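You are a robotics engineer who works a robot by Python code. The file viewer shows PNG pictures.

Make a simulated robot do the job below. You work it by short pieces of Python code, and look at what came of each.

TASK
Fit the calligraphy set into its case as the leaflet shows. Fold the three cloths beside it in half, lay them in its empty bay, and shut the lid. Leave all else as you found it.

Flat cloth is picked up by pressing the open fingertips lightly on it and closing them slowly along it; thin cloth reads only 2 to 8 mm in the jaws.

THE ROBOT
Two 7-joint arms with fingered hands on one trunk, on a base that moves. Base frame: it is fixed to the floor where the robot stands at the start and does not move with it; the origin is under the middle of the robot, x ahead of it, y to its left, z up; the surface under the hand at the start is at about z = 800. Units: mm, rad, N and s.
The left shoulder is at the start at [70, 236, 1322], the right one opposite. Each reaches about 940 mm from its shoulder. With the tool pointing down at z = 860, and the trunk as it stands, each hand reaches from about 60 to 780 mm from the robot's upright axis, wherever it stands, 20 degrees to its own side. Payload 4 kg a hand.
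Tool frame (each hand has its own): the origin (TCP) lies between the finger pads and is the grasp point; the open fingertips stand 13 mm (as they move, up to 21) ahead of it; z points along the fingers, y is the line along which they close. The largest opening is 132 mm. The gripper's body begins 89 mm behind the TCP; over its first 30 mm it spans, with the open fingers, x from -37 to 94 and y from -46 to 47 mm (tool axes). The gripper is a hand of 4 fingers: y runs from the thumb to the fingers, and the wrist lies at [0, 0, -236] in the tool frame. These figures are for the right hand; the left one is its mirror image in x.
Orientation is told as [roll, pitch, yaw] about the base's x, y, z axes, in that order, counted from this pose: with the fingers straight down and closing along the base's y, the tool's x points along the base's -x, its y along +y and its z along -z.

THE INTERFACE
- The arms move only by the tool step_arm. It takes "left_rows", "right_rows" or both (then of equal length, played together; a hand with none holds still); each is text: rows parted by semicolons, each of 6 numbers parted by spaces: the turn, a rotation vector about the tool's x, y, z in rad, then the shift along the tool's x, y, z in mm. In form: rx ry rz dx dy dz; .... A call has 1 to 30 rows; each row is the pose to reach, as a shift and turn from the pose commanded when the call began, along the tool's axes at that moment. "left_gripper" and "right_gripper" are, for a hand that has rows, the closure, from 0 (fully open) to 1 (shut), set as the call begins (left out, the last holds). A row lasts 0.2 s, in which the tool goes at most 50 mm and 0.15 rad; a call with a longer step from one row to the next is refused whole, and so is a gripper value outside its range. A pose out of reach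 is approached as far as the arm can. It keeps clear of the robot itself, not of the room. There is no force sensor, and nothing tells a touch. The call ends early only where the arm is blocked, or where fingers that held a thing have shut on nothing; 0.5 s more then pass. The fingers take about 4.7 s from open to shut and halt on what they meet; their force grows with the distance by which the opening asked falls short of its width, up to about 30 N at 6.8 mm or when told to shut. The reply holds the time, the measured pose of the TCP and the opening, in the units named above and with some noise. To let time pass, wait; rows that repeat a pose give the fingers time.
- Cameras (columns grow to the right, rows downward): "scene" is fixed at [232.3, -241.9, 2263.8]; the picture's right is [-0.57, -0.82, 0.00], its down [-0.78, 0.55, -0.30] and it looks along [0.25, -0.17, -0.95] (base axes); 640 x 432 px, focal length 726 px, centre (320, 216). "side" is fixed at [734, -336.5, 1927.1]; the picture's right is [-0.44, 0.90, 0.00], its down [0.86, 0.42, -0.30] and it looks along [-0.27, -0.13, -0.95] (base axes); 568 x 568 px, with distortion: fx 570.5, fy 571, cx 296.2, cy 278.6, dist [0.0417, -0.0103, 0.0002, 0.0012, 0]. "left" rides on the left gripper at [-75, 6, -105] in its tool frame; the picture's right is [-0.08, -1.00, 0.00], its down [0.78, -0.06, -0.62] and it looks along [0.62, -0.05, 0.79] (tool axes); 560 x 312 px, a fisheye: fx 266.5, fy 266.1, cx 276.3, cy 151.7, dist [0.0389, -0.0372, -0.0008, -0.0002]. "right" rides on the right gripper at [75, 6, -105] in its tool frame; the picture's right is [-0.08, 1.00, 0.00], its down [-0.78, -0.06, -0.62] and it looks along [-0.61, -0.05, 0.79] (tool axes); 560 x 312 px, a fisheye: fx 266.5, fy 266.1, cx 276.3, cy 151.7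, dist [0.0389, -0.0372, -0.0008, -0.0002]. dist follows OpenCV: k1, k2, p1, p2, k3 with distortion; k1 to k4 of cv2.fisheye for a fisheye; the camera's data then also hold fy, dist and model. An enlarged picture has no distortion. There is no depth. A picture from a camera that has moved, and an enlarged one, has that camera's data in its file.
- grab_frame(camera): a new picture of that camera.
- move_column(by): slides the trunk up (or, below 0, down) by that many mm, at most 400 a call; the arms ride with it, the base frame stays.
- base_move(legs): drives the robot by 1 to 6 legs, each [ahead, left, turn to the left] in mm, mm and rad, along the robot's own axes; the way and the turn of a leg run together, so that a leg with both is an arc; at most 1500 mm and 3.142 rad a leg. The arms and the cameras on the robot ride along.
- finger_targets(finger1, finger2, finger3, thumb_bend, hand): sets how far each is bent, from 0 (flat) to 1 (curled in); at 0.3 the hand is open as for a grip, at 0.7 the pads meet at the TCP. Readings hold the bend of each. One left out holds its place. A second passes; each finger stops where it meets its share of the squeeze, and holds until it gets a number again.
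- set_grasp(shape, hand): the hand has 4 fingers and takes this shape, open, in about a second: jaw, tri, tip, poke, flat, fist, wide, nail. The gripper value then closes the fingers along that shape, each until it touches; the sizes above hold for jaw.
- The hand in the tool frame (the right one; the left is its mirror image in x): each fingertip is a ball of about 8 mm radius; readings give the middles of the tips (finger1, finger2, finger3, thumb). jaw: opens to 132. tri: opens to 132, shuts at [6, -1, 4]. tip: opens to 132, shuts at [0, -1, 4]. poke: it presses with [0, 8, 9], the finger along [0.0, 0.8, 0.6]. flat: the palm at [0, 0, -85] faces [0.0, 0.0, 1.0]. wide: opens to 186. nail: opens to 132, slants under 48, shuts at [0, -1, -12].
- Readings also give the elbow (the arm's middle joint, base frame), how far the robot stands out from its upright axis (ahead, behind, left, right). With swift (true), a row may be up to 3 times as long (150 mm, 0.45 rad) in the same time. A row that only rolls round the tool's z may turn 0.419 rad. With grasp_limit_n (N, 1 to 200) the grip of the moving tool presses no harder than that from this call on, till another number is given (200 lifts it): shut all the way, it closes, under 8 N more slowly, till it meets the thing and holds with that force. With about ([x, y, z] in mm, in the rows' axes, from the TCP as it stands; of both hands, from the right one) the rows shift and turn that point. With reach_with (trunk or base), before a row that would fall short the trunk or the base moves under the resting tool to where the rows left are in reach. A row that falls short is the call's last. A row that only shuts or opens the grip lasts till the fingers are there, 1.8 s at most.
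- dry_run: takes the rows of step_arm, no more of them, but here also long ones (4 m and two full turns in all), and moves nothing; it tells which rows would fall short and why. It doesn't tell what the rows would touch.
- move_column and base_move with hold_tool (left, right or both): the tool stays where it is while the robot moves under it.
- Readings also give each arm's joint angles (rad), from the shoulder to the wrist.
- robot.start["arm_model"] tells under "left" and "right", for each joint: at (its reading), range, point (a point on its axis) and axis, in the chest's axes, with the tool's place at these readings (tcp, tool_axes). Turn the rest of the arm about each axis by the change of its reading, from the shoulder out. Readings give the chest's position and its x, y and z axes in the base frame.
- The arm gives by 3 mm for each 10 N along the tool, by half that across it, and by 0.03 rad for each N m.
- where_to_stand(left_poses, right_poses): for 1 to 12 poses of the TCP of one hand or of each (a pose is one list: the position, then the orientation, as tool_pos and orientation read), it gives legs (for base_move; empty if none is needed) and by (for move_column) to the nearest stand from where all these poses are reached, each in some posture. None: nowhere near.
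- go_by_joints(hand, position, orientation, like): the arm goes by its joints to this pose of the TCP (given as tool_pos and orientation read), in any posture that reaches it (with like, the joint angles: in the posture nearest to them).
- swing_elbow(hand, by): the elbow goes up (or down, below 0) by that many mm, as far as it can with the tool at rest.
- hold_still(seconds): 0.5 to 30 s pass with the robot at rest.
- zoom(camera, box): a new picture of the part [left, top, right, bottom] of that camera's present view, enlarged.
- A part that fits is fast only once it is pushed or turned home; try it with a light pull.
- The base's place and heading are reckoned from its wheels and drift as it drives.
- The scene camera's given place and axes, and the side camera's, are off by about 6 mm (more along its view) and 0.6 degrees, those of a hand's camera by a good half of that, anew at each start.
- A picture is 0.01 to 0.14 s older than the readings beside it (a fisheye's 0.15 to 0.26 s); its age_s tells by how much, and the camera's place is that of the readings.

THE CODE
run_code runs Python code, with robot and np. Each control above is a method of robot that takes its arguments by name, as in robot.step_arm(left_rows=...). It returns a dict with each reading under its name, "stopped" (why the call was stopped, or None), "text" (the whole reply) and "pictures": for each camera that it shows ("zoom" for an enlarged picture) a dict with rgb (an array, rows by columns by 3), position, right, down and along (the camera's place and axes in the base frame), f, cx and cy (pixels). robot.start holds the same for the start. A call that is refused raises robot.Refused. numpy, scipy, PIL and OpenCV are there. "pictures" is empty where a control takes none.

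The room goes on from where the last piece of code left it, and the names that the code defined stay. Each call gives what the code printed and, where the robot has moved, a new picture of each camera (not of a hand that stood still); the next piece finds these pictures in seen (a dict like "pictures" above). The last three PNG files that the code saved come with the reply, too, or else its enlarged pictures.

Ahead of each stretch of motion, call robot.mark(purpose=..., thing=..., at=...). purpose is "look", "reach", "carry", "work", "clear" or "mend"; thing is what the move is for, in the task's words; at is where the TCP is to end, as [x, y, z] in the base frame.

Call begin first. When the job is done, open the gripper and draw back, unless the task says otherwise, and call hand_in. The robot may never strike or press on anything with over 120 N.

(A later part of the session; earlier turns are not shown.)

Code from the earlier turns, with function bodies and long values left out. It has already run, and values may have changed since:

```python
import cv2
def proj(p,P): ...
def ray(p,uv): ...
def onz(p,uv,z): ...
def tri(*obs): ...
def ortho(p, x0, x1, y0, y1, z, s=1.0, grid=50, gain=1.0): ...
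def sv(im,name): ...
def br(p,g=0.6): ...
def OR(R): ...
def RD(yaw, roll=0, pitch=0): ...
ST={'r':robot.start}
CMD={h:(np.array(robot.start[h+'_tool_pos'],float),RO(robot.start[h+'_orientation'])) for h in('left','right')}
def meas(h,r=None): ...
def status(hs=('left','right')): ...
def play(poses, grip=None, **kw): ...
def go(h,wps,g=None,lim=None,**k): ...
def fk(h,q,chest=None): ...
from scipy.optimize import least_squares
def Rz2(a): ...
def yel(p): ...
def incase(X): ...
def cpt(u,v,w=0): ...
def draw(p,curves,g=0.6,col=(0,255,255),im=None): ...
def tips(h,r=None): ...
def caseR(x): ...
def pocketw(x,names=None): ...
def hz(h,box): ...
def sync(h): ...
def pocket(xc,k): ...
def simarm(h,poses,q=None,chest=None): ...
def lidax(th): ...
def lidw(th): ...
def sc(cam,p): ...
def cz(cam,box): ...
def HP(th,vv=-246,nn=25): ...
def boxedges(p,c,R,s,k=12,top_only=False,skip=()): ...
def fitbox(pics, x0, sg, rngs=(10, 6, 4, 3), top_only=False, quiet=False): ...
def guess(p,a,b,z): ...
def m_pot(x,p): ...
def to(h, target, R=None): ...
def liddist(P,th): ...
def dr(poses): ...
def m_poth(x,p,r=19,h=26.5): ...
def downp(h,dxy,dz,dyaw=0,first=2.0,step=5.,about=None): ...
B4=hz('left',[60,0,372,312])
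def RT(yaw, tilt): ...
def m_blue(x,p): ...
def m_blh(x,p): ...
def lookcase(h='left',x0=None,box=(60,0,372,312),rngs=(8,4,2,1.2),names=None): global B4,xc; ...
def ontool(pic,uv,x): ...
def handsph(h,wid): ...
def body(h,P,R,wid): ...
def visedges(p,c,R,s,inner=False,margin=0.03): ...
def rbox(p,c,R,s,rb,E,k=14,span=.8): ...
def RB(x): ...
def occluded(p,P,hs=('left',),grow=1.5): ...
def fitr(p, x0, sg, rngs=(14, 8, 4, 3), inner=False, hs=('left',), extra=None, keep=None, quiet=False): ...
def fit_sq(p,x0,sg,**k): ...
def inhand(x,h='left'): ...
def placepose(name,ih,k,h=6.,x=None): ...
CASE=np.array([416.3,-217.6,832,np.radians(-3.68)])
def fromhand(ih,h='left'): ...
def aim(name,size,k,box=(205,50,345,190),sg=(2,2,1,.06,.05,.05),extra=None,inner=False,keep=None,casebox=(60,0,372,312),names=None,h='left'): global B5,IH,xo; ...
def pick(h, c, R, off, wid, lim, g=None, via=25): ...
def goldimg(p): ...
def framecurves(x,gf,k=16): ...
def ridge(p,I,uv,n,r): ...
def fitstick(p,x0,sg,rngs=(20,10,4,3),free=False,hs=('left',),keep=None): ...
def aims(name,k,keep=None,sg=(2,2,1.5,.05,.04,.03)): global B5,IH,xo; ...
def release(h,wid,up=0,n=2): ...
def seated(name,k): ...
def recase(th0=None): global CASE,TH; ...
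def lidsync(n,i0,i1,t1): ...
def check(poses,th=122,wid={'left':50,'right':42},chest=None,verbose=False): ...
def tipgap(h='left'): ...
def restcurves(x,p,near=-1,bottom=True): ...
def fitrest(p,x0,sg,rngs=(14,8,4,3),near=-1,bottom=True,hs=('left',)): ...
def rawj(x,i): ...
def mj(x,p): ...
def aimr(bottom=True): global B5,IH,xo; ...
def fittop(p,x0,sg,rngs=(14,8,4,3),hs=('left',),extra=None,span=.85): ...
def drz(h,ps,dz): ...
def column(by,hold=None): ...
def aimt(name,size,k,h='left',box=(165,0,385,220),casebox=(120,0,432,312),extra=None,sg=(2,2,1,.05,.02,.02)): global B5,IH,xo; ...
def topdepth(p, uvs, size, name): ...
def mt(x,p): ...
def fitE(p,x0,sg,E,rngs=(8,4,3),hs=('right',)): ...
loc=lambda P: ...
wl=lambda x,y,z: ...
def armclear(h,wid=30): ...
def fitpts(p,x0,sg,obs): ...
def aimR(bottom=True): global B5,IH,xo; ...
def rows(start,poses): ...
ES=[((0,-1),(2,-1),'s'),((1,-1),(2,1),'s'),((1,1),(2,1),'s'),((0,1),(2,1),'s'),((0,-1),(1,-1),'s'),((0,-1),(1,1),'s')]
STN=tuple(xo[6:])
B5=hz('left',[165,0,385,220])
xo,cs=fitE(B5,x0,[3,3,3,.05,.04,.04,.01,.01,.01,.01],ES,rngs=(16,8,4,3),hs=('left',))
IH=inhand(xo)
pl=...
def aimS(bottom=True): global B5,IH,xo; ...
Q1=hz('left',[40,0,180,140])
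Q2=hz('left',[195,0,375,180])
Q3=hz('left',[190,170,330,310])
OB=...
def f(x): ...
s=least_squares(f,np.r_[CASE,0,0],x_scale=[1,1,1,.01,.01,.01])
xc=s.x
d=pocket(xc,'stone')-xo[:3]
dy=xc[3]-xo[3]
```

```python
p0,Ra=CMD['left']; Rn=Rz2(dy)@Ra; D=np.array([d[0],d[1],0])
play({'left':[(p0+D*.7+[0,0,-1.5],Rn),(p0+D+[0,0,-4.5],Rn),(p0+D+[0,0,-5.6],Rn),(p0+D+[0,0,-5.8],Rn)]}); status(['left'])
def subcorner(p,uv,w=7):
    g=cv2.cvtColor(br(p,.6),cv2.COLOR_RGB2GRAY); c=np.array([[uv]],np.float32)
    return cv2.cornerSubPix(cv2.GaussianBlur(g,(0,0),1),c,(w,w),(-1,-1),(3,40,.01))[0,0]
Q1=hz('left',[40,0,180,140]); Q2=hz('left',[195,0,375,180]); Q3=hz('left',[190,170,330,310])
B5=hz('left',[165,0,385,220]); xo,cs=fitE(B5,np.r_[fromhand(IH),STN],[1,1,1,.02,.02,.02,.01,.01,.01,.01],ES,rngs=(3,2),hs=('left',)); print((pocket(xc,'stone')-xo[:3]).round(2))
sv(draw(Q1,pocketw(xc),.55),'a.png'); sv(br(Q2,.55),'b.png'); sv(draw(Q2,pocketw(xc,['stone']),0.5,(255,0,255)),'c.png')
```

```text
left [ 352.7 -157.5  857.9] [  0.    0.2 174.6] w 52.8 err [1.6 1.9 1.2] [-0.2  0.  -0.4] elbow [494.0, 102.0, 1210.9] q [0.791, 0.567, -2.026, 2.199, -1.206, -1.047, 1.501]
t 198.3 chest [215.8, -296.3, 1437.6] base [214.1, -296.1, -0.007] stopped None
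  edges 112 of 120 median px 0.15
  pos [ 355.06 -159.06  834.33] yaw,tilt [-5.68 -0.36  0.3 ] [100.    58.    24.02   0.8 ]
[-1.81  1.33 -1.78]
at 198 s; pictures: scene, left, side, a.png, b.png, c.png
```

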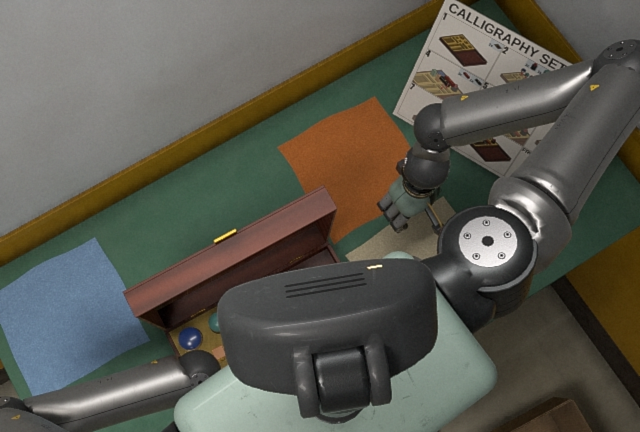

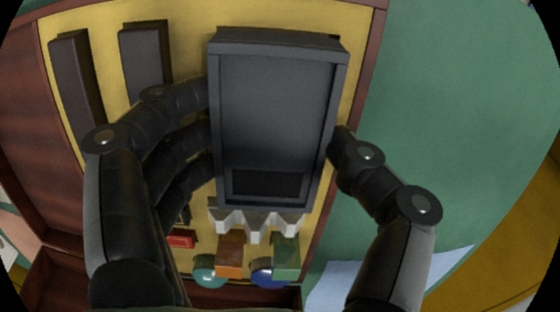

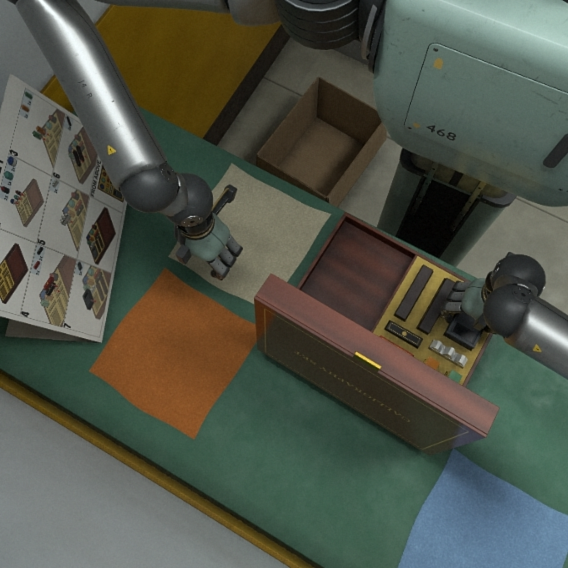

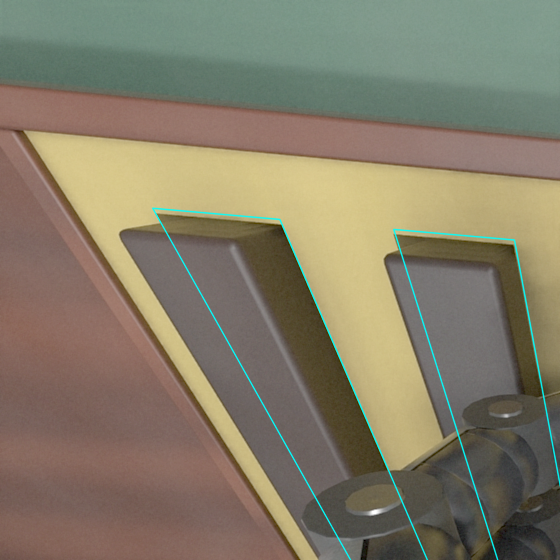

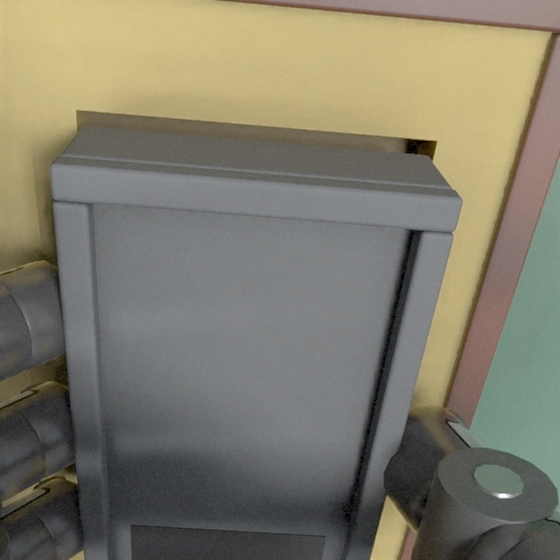

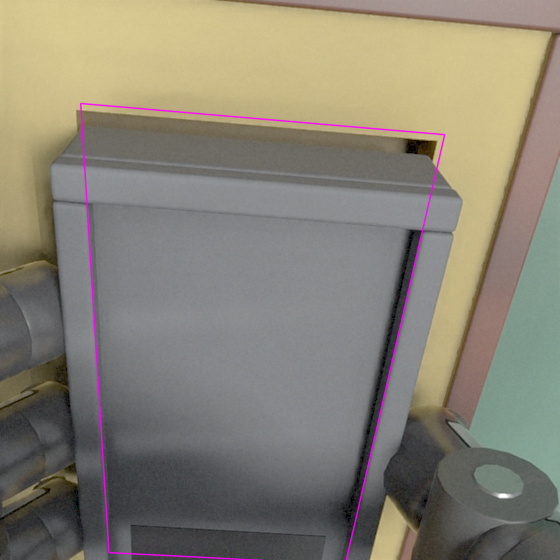

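```python
OB=[(Q1,(-126.1,-79),(156,214)),(Q1,(-126.1,-53),(282,224)),(Q1,(-126.1,-29.1),(396,235)),(Q1,(-126.1,-3.1),(515,245)),(Q2,(-122.2,21.9),(77,110)),(Q2,(-122.2,81.9),(436,141))]
OB=[(p,a,subcorner(p,uv,4)) for p,a,uv in OB]; print([o[2].round(1) for o in OB])
xp=xc.copy(); s=least_squares(lambda x:np.r_[f(x),(x[3:]-xp[3:])/[.005,.005,.003]],xc,x_scale=[1,1,1,.01,.01,.01]); xc=s.x; print(s.fun.round(1)); print(xc[:3].round(2),np.degrees(xc[3:]).round(2))
d=pocket(xc,'stone')-xo[:3]; dy=xc[3]-xo[3]; print('to pocket',d.round(2),'yaw',np.degrees(dy).round(2),'tilt',np.degrees(xo[4:6]-xc[4:6]).round(2),'tip gap',round(tipgap(),1))
```

```text
[array([155.5, 213.2], dtype=float32), array([281.1, 224.3], dtype=float32), array([393.3, 234. ], dtype=float32), array([512.8, 244.3], dtype=float32), array([ 76. , 109.6], dtype=float32), array([436.3, 140.6], dtype=float32)]
[ 0.1 -0.1 -0.2 -0.1  0.   0.1 -0.2  0.2  0.3 -0.  -0.1 -0.1 -0.1  0.2
 -0. ]
[ 420.21 -217.31  831.19] [-5.56 -0.36  0.76]
to pocket [-0.69  0.31 -2.63] yaw 0.12 tilt [-0.01 -0.47] tip gap 10.3
at 198 s; pictures: none, as the robot has not moved
```

```python
ST['r']=robot.hold_still(seconds=0.5); status(['left'])
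def stonecheck(bottom=True):
    global xc,xo,OB,Q1,Q2,IH
    Q1=hz('left',[40,0,180,140]); Q2=hz('left',[195,0,375,180]); B5=hz('left',[165,0,385,220])
    xo,cs=fitE(B5,np.r_[fromhand(IH),STN],[1,1,1,.02,.02,.02,.01,.01,.01,.01],ES if bottom else ES[1:],rngs=(3,2),hs=('left',)); IH=inhand(xo)
    OB=[(p,a,proj(p,caseR(xc)@np.array([*a,0.])+xc[:3])) for p,a in[(Q1,(-126.1,-79)),(Q1,(-126.1,-53)),(Q1,(-126.1,-29.1)),(Q1,(-126.1,-3.1)),(Q2,(-122.2,21.9)),(Q2,(-122.2,81.9))]]
    OB=[(p,a,subcorner(p,subcorner(p,uv,9),4)) for p,a,uv in OB]; print([o[2].round(1) for o in OB])
    s=least_squares(lambda x:np.r_[f(x),(x[3:]-xp[3:])/[.005,.005,.003]],xc,x_scale=[1,1,1,.01,.01,.01]); xc=s.x; print(s.fun.round(1)); print(xc[:3].round(2),np.degrees(xc[3:]).round(2))
    d=pocket(xc,'stone')-xo[:3]; dy=xc[3]-xo[3]; print('to pocket',d.round(2),'yaw',np.degrees(dy).round(2),'tip gap',round(tipgap(),1))
    sv(draw(Q2,pocketw(xc,['stone']),0.5,(255,0,255)),'a.png'); return d,dy
d,dy=stonecheck()
```

```text
left [ 352.6 -157.6  857.9] [  0.    0.2 174.6] w 52.8 err [1.5 1.8 1.2] [-0.2  0.  -0.4] elbow [494.0, 102.0, 1210.9] q [0.791, 0.567, -2.026, 2.199, -1.208, -1.047, 1.501]
t 198.8 chest [215.8, -296.3, 1437.6] base [214.1, -296.1, -0.007] stopped None
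  edges 107 of 120 median px 0.2
  pos [ 354.9  -159.06  834.25] yaw,tilt [-5.68 -0.25  0.43] [100.    58.    24.02   0.8 ]
[array([152.3, 209.9], dtype=float32), array([279.1, 221.2], dtype=float32), array([392.4, 231.1], dtype=float32), array([513.1, 241.6], dtype=float32), array([ 77.6, 106.4], dtype=float32), array([441.5, 137.9], dtype=float32)]
[ 0.1  0.  -0.2 -0.1 -0.   0.1 -0.3  0.3  0.5 -0.1 -0.2 -0.1 -0.2  0.3
 -0. ]
[ 419.42 -216.82  832.07] [-5.59 -0.32  0.76]
to pocket [-1.28  0.83 -1.64] yaw 0.09 tip gap 9.5
at 199 s; pictures: scene, side, a.png
```

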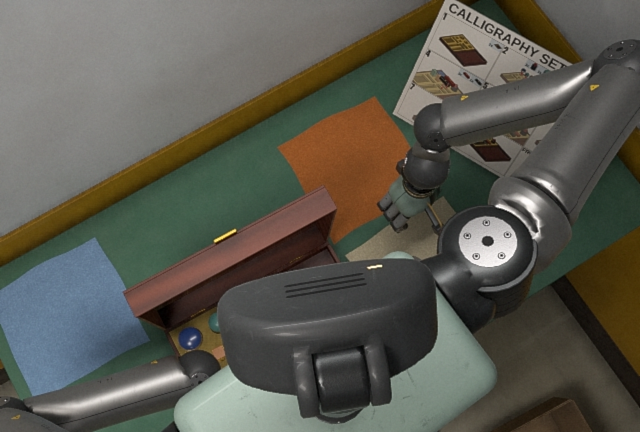

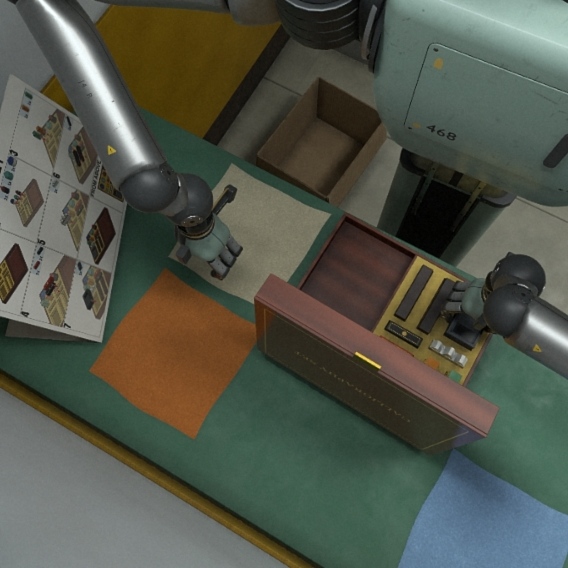

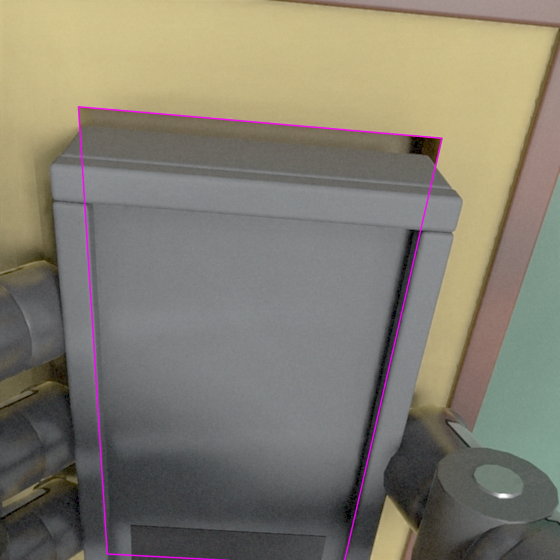

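```python
import inspect
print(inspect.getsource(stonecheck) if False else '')
status()
d,dy=stonecheck()
print(d,dy)
```

```text
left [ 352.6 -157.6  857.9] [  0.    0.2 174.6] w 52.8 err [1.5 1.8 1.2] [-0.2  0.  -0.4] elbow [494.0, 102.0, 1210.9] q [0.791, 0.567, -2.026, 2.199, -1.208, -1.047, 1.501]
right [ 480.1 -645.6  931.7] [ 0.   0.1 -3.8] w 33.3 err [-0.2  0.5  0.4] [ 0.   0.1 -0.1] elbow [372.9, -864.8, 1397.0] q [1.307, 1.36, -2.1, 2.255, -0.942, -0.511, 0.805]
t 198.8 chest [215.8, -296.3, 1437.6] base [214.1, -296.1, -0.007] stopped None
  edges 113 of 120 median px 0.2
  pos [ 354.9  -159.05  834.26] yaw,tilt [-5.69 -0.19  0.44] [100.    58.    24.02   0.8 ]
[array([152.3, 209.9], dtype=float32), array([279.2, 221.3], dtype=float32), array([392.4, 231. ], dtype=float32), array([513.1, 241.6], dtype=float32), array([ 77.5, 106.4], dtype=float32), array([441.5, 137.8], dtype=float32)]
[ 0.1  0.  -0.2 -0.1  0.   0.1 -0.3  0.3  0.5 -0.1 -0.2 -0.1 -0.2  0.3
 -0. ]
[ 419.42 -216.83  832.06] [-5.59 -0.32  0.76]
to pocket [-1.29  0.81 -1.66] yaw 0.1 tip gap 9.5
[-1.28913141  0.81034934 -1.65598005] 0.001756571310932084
at 199 s; pictures: a.png
```

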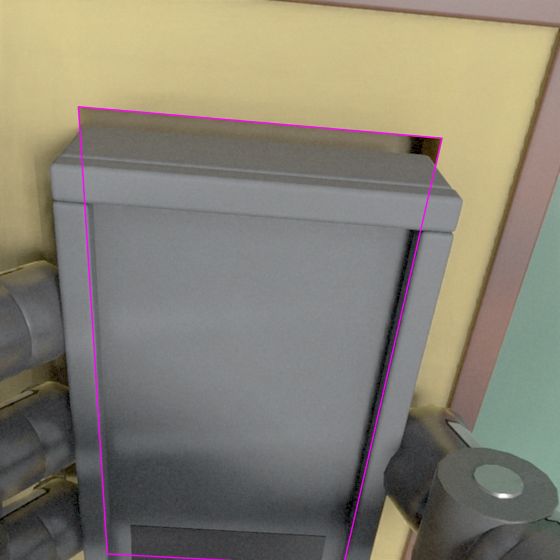

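```python
p,R=CMD['left'] if isinstance(CMD['left'],tuple) else (None,None)
print(CMD['left'])
ps=downp('left',(-1.1,0.7),7,first=0.3,step=3.5)
for q in ps: print(np.round(q[0],2))
robot.mark(purpose='carry',thing='ink stone',at=[float(x) for x in ps[-1][0]])
play({'left':ps})
status()
d,dy=stonecheck(False)
```

```text
(array([ 351.09114388, -159.36613022,  856.70241065]), array([[ 0.99616889, -0.08739928,  0.00298528],
       [-0.08740697, -0.99616942,  0.00255145],
       [ 0.00275085, -0.00280261, -0.99999229]]))
[ 349.99 -158.67  856.4 ]
[ 349.99 -158.67  853.89]
[ 349.99 -158.67  849.7 ]
left [ 351.8 -156.4  850.3] [-1.000e-01  2.000e-01  1.746e+02] w 52.8 err [1.8 2.3 0.6] [-0.  -0.  -0.4] elbow [490.2, 106.0, 1210.9] q [0.784, 0.578, -2.037, 2.178, -1.148, -1.052, 1.436]
right [ 480.1 -645.6  931.7] [ 0.   0.1 -3.8] w 33.3 err [-0.2  0.5  0.4] [ 0.   0.1 -0.1] elbow [372.2, -864.9, 1396.9] q [1.307, 1.36, -2.1, 2.255, -0.942, -0.511, 0.805]
t 199.8 chest [215.8, -296.2, 1437.6] base [214.1, -296.1, -0.007] stopped None
  edges 92 of 92 median px 0.17
  pos [ 354.27 -157.87  826.84] yaw,tilt [-5.71 -0.23  0.24] [100.    58.    24.02   0.8 ]
[array([120.1, 221.3], dtype=float32), array([253.6, 232.7], dtype=float32), array([372.7, 243. ], dtype=float32), array([499.7, 253.6], dtype=float32), array([ 66.9, 125. ], dtype=float32), array([447.3, 157.1], dtype=float32)]
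[-0.  -0.2 -0.1  0.   0.1  0.1 -0.3  0.4  0.3 -0.1 -0.1 -0.1 -0.1  0.3
 -0. ]
[ 419.98 -216.07  832.02] [-5.57 -0.32  0.76]
to pocket [-0.11  0.38  5.73] yaw 0.14 tip gap 1.8
at 200 s; pictures: scene, left, side, a.png
```

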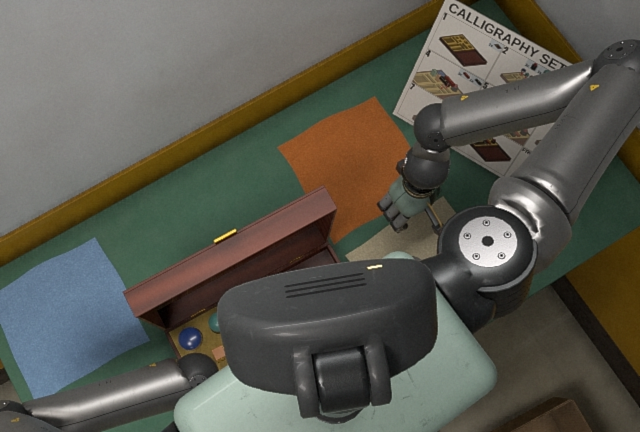

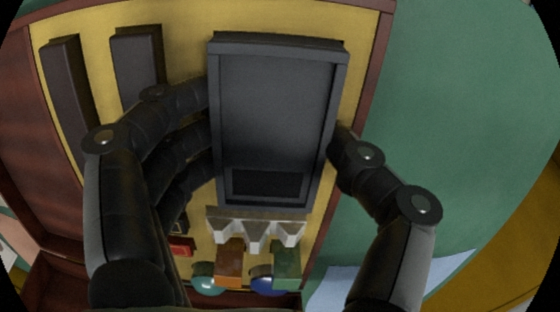

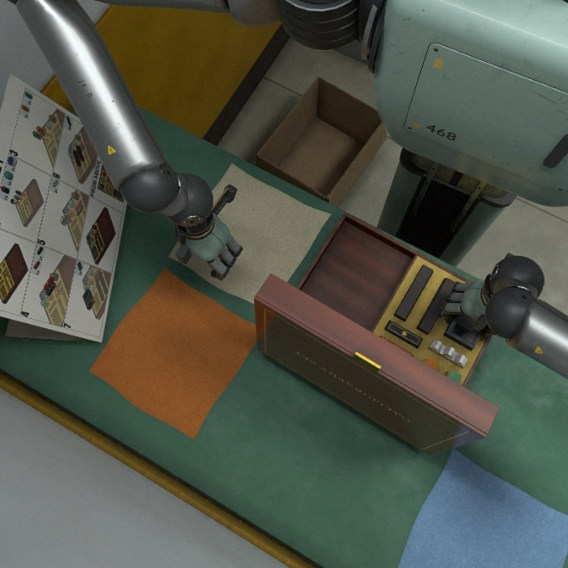

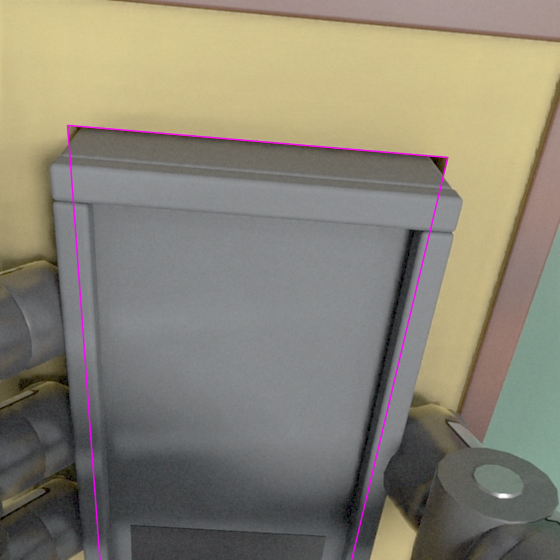

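```python
p0=CMD['left'][0]
robot.mark(purpose='clear',thing='ink stone',at=[float(p0[0]),float(p0[1]),float(p0[2]+50)])
release('left',66,1.5,4)
go('left',[(CMD['left'][0]+np.array([0,0,48.]),None)])
status()
```

```text
left width 65.5
left [ 351.4 -156.6  900.1] [  0.    0.2 174.6] w 65.8 err [1.4 2.1 0.9] [-0.2  0.  -0.4] elbow [539.9, 61.1, 1234.2] q [0.949, 0.435, -2.135, 2.339, -1.401, -0.976, 1.899]
right [ 480.  -645.6  932. ] [ 0.   0.1 -3.8] w 33.3 err [-0.3  0.5  0.7] [ 0.   0.1 -0.1] elbow [371.9, -865.1, 1396.1] q [1.309, 1.36, -2.098, 2.258, -0.946, -0.513, 0.808]
t 202.1 chest [215.9, -296.5, 1437.2] base [214.2, -296.1, -0.007] stopped None
at 202 s; pictures: scene, left, side
```

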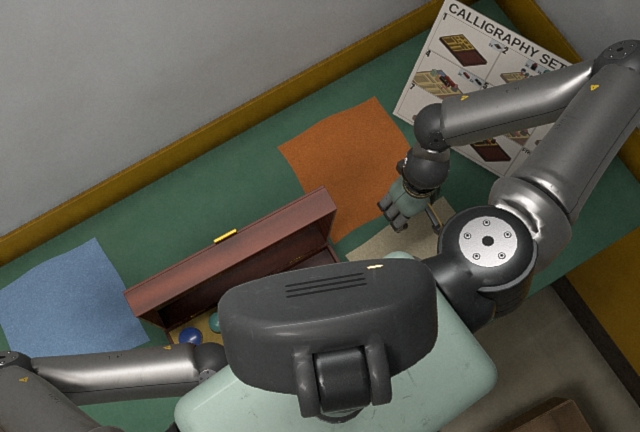

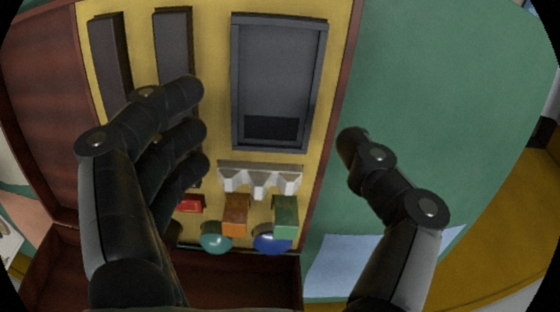

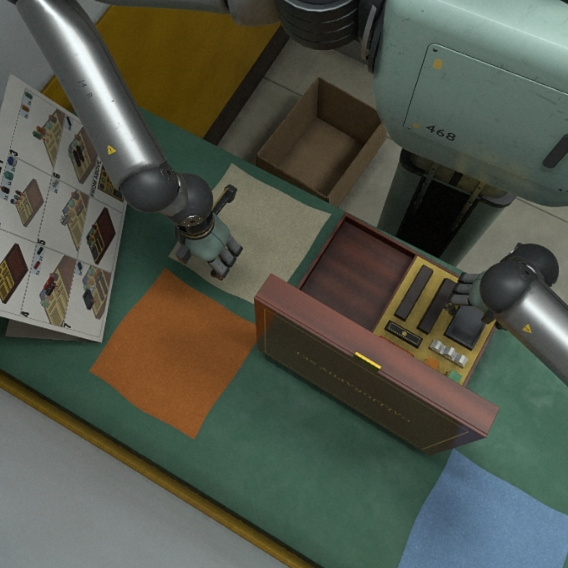

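```python
import inspect
p=hz('left',[200,0,360,170]); sv(p['rgb'] if isinstance(p,dict) else p,'a.png')
print(p.keys())
p2=cz('side',[0,60,160,360]); sv(p2['rgb'],'b.png')
p3=cz('scene',[390,0,600,190]); sv(p3['rgb'],'c.png')
```

```text
dict_keys(['position', 'right', 'down', 'along', 'f', 'cx', 'cy', 'age_s', 'rgb'])
at 202 s; pictures: a.png, b.png, c.png
```

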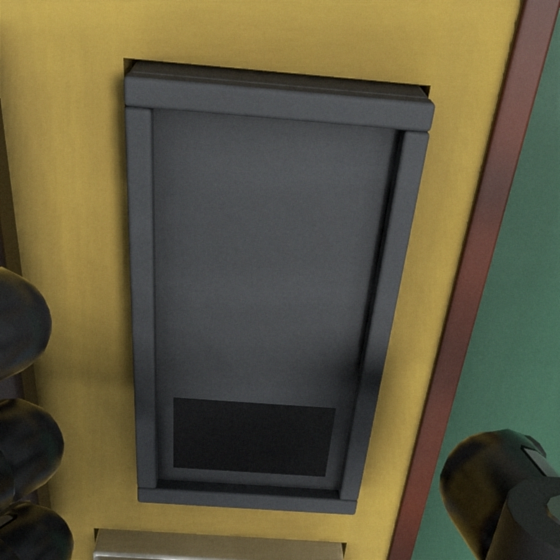

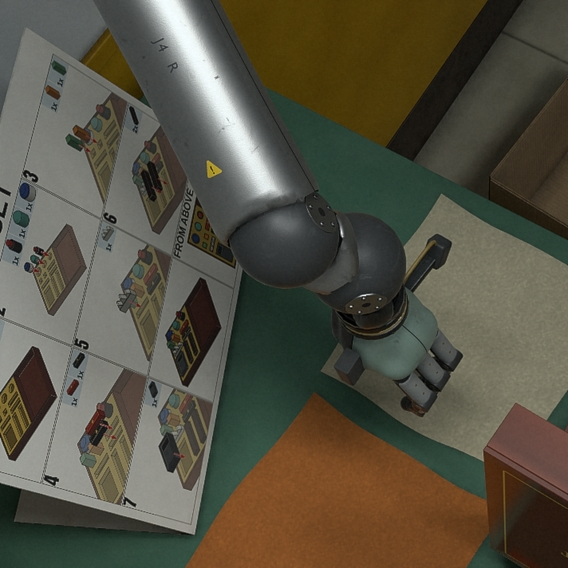

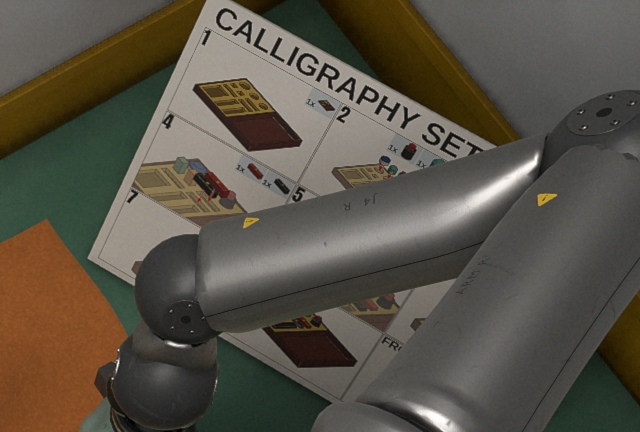

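```python
from scipy.optimize import least_squares
# pocket width 60 gives the range of the insert's top, stone width 58 gives the range of the stone's top
def zfor(a,b,L):
    f=lambda z: np.linalg.norm(onz(p,a,z[0])-onz(p,b,z[0]))-L
    return least_squares(f,[835.]).x[0]
print('insert',zfor((123,58),(431,86),60),'stone near',zfor((125,76),(436,101),58),'stone far',zfor((137,502),(357,514),58), 'len', zfor((125,76),(137,502),100), zfor((436,101),(357,514),100))
ps=cz('side',[60,140,360,440])
im=ortho(ps,200,850,-850,-420,799,s=1.6,grid=50,gain=1.4); sv(im,'a.png')
ps2=cz('scene',[0,200,220,420])
im=ortho(ps2,520,900,-160,220,799,s=2,grid=50,gain=1.2); sv(im,'b.png')
ps3=cz('scene',[260,80,470,290])
im=ortho(ps3,400,850,-850,-420,799,s=1.8,grid=50,gain=1.2); sv(im,'c.png')
```

```text
insert 834.8939592902663 stone near 843.914906065441 stone far 845.2962473266767 len 843.3781867629096 843.1440646557071
at 202 s; pictures: a.png, b.png, c.png
```

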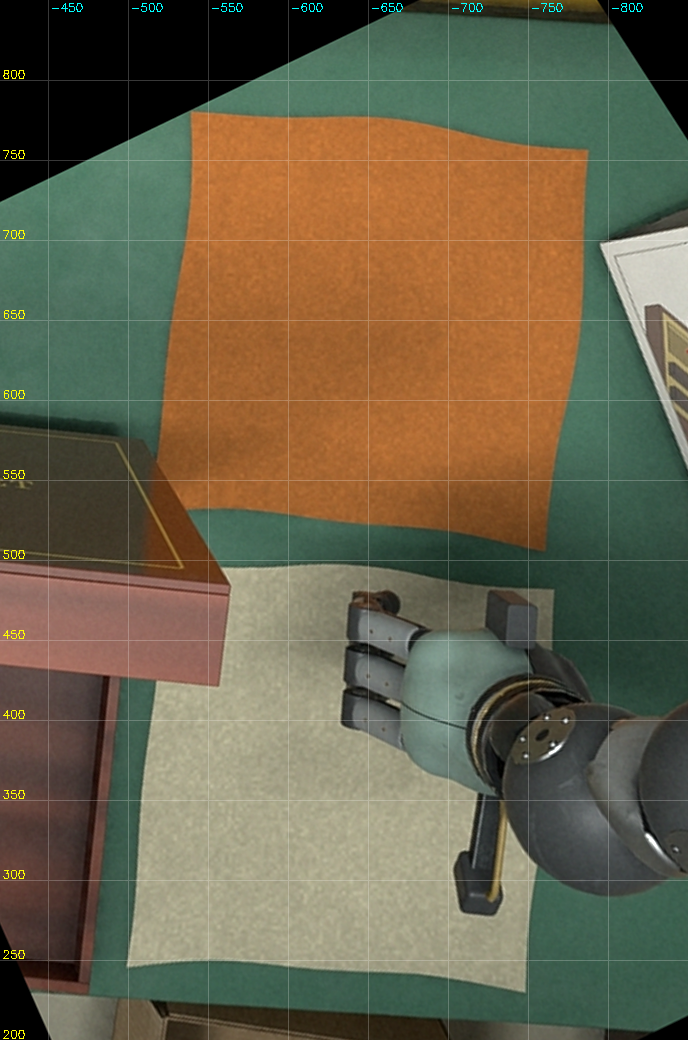

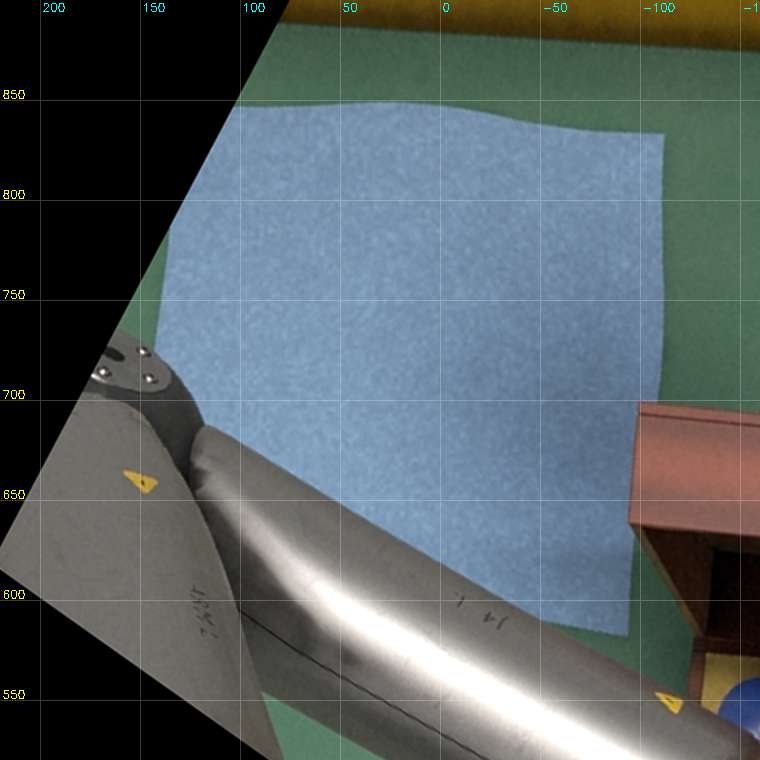

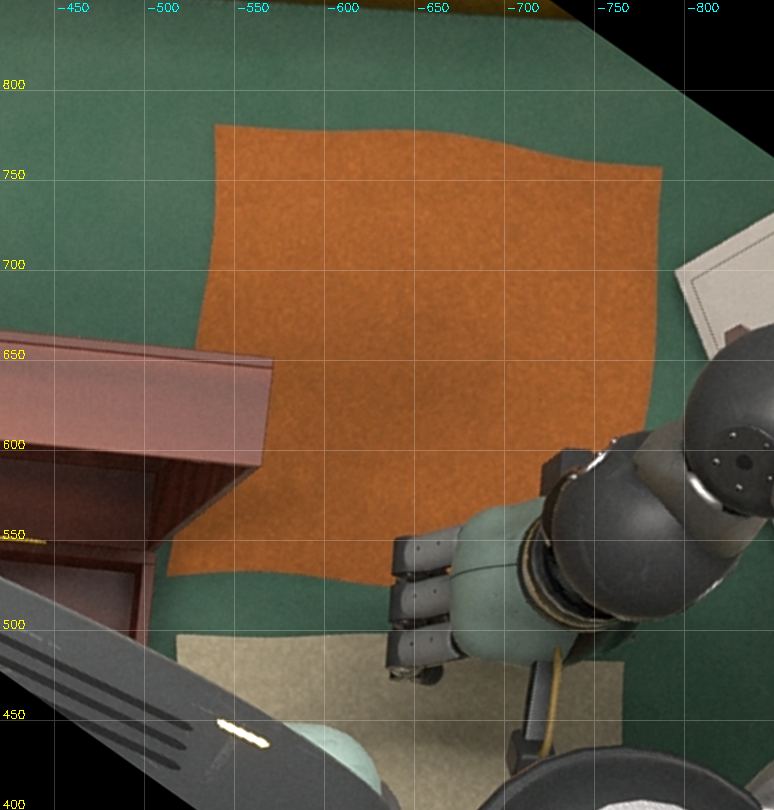

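```python
print(ST['r']['text'])
print({k:v for k,v in ST['r'].items() if k not in('text','pictures')})
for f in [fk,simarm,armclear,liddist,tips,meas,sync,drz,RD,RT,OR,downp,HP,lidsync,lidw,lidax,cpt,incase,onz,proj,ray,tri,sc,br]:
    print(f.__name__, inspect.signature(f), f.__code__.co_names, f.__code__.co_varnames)
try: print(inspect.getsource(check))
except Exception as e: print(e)
print(robot.start['arm_model'])
ps=cz('side',[230,0,568,300]); sv(br(ps['rgb'],0.6),'a.png')
```

```text
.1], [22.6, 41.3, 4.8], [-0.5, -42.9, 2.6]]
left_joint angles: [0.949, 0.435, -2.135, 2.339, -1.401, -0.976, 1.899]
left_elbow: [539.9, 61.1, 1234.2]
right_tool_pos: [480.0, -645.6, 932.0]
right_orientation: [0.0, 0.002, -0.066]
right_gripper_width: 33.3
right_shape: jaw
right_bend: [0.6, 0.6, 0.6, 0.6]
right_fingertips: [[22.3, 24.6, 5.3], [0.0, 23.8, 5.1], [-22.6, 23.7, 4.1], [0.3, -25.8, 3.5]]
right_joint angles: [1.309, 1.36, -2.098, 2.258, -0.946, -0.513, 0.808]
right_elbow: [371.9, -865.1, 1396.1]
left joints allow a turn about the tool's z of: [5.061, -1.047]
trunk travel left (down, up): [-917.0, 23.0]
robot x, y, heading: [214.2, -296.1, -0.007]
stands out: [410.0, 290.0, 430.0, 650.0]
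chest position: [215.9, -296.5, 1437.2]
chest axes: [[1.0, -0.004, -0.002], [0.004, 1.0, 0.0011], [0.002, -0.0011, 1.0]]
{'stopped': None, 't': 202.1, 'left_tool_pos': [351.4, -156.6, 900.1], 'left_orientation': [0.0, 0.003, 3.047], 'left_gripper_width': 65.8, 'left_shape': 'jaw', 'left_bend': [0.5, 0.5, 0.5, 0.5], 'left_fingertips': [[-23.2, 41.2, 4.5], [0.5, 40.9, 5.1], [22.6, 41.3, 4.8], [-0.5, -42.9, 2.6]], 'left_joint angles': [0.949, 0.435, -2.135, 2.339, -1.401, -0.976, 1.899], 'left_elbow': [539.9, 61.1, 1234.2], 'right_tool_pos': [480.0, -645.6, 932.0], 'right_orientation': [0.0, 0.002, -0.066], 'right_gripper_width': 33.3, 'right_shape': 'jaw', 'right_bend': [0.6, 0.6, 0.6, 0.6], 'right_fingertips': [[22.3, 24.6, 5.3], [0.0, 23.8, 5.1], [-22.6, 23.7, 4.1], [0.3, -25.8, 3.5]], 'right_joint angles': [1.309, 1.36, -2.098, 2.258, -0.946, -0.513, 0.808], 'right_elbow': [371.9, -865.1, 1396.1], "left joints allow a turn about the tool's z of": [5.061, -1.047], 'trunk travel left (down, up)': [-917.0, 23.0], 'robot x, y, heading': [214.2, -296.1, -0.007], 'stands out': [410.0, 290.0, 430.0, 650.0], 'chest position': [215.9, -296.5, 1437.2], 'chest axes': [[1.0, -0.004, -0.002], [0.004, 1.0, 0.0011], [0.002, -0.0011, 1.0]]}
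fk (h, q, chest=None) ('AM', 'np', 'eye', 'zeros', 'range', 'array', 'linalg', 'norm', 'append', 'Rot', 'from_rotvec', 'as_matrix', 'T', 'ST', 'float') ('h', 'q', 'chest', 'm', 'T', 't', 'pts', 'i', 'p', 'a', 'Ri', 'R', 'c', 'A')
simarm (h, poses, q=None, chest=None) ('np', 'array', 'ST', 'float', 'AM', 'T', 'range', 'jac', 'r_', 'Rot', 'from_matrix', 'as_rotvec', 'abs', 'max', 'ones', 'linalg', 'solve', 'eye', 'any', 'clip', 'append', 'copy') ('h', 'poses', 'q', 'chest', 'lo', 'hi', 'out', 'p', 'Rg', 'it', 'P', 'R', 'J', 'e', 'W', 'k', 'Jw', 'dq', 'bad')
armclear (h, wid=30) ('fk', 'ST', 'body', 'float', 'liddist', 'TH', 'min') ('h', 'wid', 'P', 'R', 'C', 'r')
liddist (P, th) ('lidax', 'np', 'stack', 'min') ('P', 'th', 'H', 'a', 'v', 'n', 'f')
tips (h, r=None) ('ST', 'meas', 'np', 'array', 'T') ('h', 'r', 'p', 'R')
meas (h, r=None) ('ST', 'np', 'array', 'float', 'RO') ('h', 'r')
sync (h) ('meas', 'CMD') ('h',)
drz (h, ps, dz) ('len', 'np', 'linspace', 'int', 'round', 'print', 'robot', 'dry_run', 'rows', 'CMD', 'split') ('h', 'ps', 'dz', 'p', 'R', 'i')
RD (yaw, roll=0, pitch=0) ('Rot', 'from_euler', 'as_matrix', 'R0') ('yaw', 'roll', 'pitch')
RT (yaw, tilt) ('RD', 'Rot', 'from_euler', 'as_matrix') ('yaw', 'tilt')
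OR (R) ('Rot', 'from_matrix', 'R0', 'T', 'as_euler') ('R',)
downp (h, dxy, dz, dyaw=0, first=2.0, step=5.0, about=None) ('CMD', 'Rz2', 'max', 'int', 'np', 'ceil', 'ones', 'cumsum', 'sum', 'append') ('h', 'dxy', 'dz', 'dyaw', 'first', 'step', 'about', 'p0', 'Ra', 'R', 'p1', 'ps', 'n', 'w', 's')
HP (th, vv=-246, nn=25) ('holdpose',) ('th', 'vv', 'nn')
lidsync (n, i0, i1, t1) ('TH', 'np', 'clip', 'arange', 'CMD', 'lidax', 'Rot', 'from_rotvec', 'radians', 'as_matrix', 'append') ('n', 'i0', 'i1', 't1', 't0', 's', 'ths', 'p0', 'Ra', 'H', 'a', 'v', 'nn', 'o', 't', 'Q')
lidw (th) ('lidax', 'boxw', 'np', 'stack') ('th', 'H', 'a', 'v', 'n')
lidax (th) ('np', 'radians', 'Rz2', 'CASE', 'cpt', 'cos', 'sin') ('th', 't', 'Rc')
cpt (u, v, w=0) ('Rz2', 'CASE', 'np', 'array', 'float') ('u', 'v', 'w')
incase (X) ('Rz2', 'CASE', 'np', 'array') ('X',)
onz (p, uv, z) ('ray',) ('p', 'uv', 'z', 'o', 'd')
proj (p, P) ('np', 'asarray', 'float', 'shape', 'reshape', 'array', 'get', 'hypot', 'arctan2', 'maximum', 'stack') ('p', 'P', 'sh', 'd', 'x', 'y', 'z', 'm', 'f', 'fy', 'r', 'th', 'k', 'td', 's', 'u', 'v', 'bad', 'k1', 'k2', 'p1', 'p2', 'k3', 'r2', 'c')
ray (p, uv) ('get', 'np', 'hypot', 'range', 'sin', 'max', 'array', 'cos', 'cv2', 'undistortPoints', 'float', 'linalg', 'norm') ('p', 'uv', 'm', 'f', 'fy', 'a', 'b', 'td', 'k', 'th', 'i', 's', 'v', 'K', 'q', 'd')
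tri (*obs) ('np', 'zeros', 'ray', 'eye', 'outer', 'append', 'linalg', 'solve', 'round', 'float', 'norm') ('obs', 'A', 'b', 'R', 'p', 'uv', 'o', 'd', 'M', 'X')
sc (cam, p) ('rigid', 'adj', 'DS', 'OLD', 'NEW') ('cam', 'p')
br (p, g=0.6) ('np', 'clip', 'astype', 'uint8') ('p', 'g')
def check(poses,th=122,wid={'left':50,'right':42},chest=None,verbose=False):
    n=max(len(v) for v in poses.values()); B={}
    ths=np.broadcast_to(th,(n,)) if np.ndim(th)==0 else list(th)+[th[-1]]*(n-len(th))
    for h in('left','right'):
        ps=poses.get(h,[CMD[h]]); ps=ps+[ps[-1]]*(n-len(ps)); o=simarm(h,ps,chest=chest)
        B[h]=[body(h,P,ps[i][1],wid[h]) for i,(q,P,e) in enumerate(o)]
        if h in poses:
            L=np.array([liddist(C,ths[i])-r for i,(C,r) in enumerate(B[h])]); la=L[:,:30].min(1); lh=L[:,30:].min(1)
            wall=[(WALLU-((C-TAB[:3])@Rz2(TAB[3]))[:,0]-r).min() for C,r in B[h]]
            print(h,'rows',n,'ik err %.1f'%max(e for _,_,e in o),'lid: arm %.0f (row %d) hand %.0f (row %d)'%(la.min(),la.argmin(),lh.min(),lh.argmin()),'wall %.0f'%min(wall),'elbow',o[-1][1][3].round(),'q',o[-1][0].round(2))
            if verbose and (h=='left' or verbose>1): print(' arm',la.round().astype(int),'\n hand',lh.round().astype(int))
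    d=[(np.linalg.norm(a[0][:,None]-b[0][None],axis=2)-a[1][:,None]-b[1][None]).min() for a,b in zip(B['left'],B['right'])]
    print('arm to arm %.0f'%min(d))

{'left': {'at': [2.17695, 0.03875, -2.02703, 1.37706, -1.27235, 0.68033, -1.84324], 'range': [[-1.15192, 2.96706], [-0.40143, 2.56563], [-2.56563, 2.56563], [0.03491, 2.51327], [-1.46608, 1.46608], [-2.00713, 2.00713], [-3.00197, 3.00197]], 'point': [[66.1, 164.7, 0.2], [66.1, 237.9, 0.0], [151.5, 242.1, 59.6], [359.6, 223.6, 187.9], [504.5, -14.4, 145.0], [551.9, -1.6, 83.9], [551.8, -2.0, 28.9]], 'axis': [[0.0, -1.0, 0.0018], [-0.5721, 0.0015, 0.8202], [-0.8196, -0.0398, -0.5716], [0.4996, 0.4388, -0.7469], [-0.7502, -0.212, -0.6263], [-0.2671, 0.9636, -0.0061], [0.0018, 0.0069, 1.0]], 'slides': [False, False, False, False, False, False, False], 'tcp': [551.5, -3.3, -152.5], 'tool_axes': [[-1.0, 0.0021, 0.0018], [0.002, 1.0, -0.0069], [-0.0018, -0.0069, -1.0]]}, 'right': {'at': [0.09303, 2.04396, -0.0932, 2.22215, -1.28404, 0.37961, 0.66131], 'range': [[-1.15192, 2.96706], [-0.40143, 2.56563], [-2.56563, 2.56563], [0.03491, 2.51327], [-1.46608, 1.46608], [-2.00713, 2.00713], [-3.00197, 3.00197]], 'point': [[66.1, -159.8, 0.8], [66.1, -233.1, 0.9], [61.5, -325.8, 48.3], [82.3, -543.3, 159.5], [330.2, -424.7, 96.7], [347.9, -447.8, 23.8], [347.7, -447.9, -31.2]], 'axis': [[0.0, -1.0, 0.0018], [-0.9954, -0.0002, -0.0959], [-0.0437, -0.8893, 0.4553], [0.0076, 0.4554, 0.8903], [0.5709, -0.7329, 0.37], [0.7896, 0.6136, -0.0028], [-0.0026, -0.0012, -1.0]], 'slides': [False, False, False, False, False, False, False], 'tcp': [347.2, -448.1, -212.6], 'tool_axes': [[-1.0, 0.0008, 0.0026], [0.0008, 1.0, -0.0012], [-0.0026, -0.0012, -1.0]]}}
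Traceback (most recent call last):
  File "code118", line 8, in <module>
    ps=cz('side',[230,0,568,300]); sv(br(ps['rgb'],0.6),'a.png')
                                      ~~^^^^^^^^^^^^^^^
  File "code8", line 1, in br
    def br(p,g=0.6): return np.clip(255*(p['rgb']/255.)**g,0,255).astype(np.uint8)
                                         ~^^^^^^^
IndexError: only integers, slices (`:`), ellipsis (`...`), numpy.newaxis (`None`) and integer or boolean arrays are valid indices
at 202 s; pictures: 406_zoom.png
```

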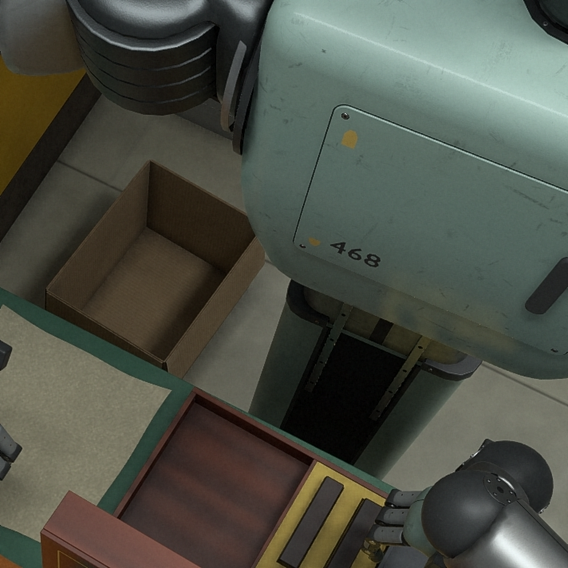

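```python
# box: floor corners and top corners
for nm,uv in [('floor rear right',(147,227)),('floor rear left',(226,274))]:
    print(nm,onz(ps,uv,5).round())
a=onz(ps,(147,227),5)
for z in (200,250,300,350):
    print(z,[onz(ps,uv,z).round()[:2] for uv in [(151,161),(47,289),(165,364),(266,262)]])
for z in (900,1000,1100):
    print('col',z,[onz(ps,uv,z).round()[:2] for uv in [(287,290),(300,315),(330,326),(425,365),(458,380),(480,362)]])
```

```text
floor rear right [-442. -826.    5.]
floor rear left [-408. -614.    5.]
200 [array([-471., -837.]), array([-105., -897.]), array([ -58., -614.]), array([-353., -525.])]
250 [array([-436., -823.]), array([ -81., -881.]), array([ -35., -606.]), array([-322., -520.])]
300 [array([-401., -809.]), array([ -57., -865.]), array([ -12., -598.]), array([-290., -514.])]
350 [array([-366., -795.]), array([ -32., -849.]), array([  11., -591.]), array([-259., -509.])]
col 900 [array([ 112., -415.]), array([ 136., -388.]), array([ 134., -351.]), array([ 133., -233.]), array([ 134., -192.]), array([ 102., -177.])]
col 1000 [array([ 172., -408.]), array([ 194., -384.]), array([ 192., -351.]), array([ 191., -244.]), array([ 193., -207.]), array([ 163., -193.])]
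col 1100 [array([ 233., -402.]), array([ 252., -380.]), array([ 251., -350.]), array([ 250., -255.]), array([ 251., -222.]), array([ 225., -210.])]
at 202 s; pictures: none, as the robot has not moved
```

```python
def eqv(ps,B,dz=0):
    # poses that stand to the present base as ps would to the base pose B (x,y,deg), trunk dz higher
    b0=ST['r']['robot x, y, heading']; Q=Rz2(b0[2]-np.radians(B[2]))
    return [(Q@(p-np.array([B[0],B[1],0]))+np.array([b0[0],b0[1],-dz]),Q@R) for p,R in ps]
def drB(poses,B,dz=0,full=False):
    n=max(len(v) for v in poses.values()); a={}
    for h,v in poses.items():
        v=eqv(v+[v[-1]]*(n-len(v)),B,dz); a[h+'_rows']=rows(CMD[h],v)
    r=robot.dry_run(**a); t=r['text']
    return t if full else t.split('\n')[0][:330]
V=lambda *a: np.array(a,float)
for B in [(214,-296,0),(214,-400,0),(205,-400,-20),(190,-380,-35),(170,-360,-50)]:
    for yl in (0,176):
        print(B,yl,'beige:',drB({'left':[(V(445,-450,930),RD(yl/2+88 if yl else 60)),(V(445,-637,900),RD(yl-4 if not yl else yl)),(V(445,-637,812),RD(yl-4 if not yl else yl))]},B))
```

```text
(214, -296, 0) 0 beige: left hand would fall short: row 2, 3 (row 2: the arm would meet the robot's body; short by 176.0 mm and 1.047 rad; no clear posture reaches the last pose from here; it does with the base -141.0 mm ahead and -141.0 to the left and the trunk moved by -150.0; with reach_with the robot looks for a place from which the rows are in re
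(214, -296, 0) 176 beige: left hand would fall short: row 2, 3 (row 2: the arm would meet the robot's body; short by 178.0 mm and 0.0 rad; no clear posture reaches the last pose from here; it does with the base 0.0 mm ahead and -200.0 to the left; with reach_with the robot looks for a place from which the rows are in reach)
(214, -400, 0) 0 beige: left hand would fall short: row 2, 3 (row 2: the arm would meet the robot's body; short by 78.0 mm and 0.454 rad; no clear posture reaches the last pose from here; it does with the base -71.0 mm ahead and -71.0 to the left and the trunk moved by -150.0; it does with the tool turned by [-0.524, 0.035, 0.0] rad about the base axes
(214, -400, 0) 176 beige: left hand would fall short: row 2, 3 (row 2: the arm would meet the robot's body; short by 71.0 mm and 0.0 rad; no clear posture reaches the last pose from here; it does with the base -71.0 mm ahead and -71.0 to the left; it does with the tool turned by [-0.262, 0.017, 0.0] rad about the base axes; with reach_with the robot look
(205, -400, -20) 0 beige: every row is in reach
(205, -400, -20) 176 beige: every row is in reach
(190, -380, -35) 0 beige: every row is in reach
(190, -380, -35) 176 beige: every row is in reach
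(170, -360, -50) 0 beige: every row is in reach
(170, -360, -50) 176 beige: every row is in reach
at 202 s; pictures: scene, side
```

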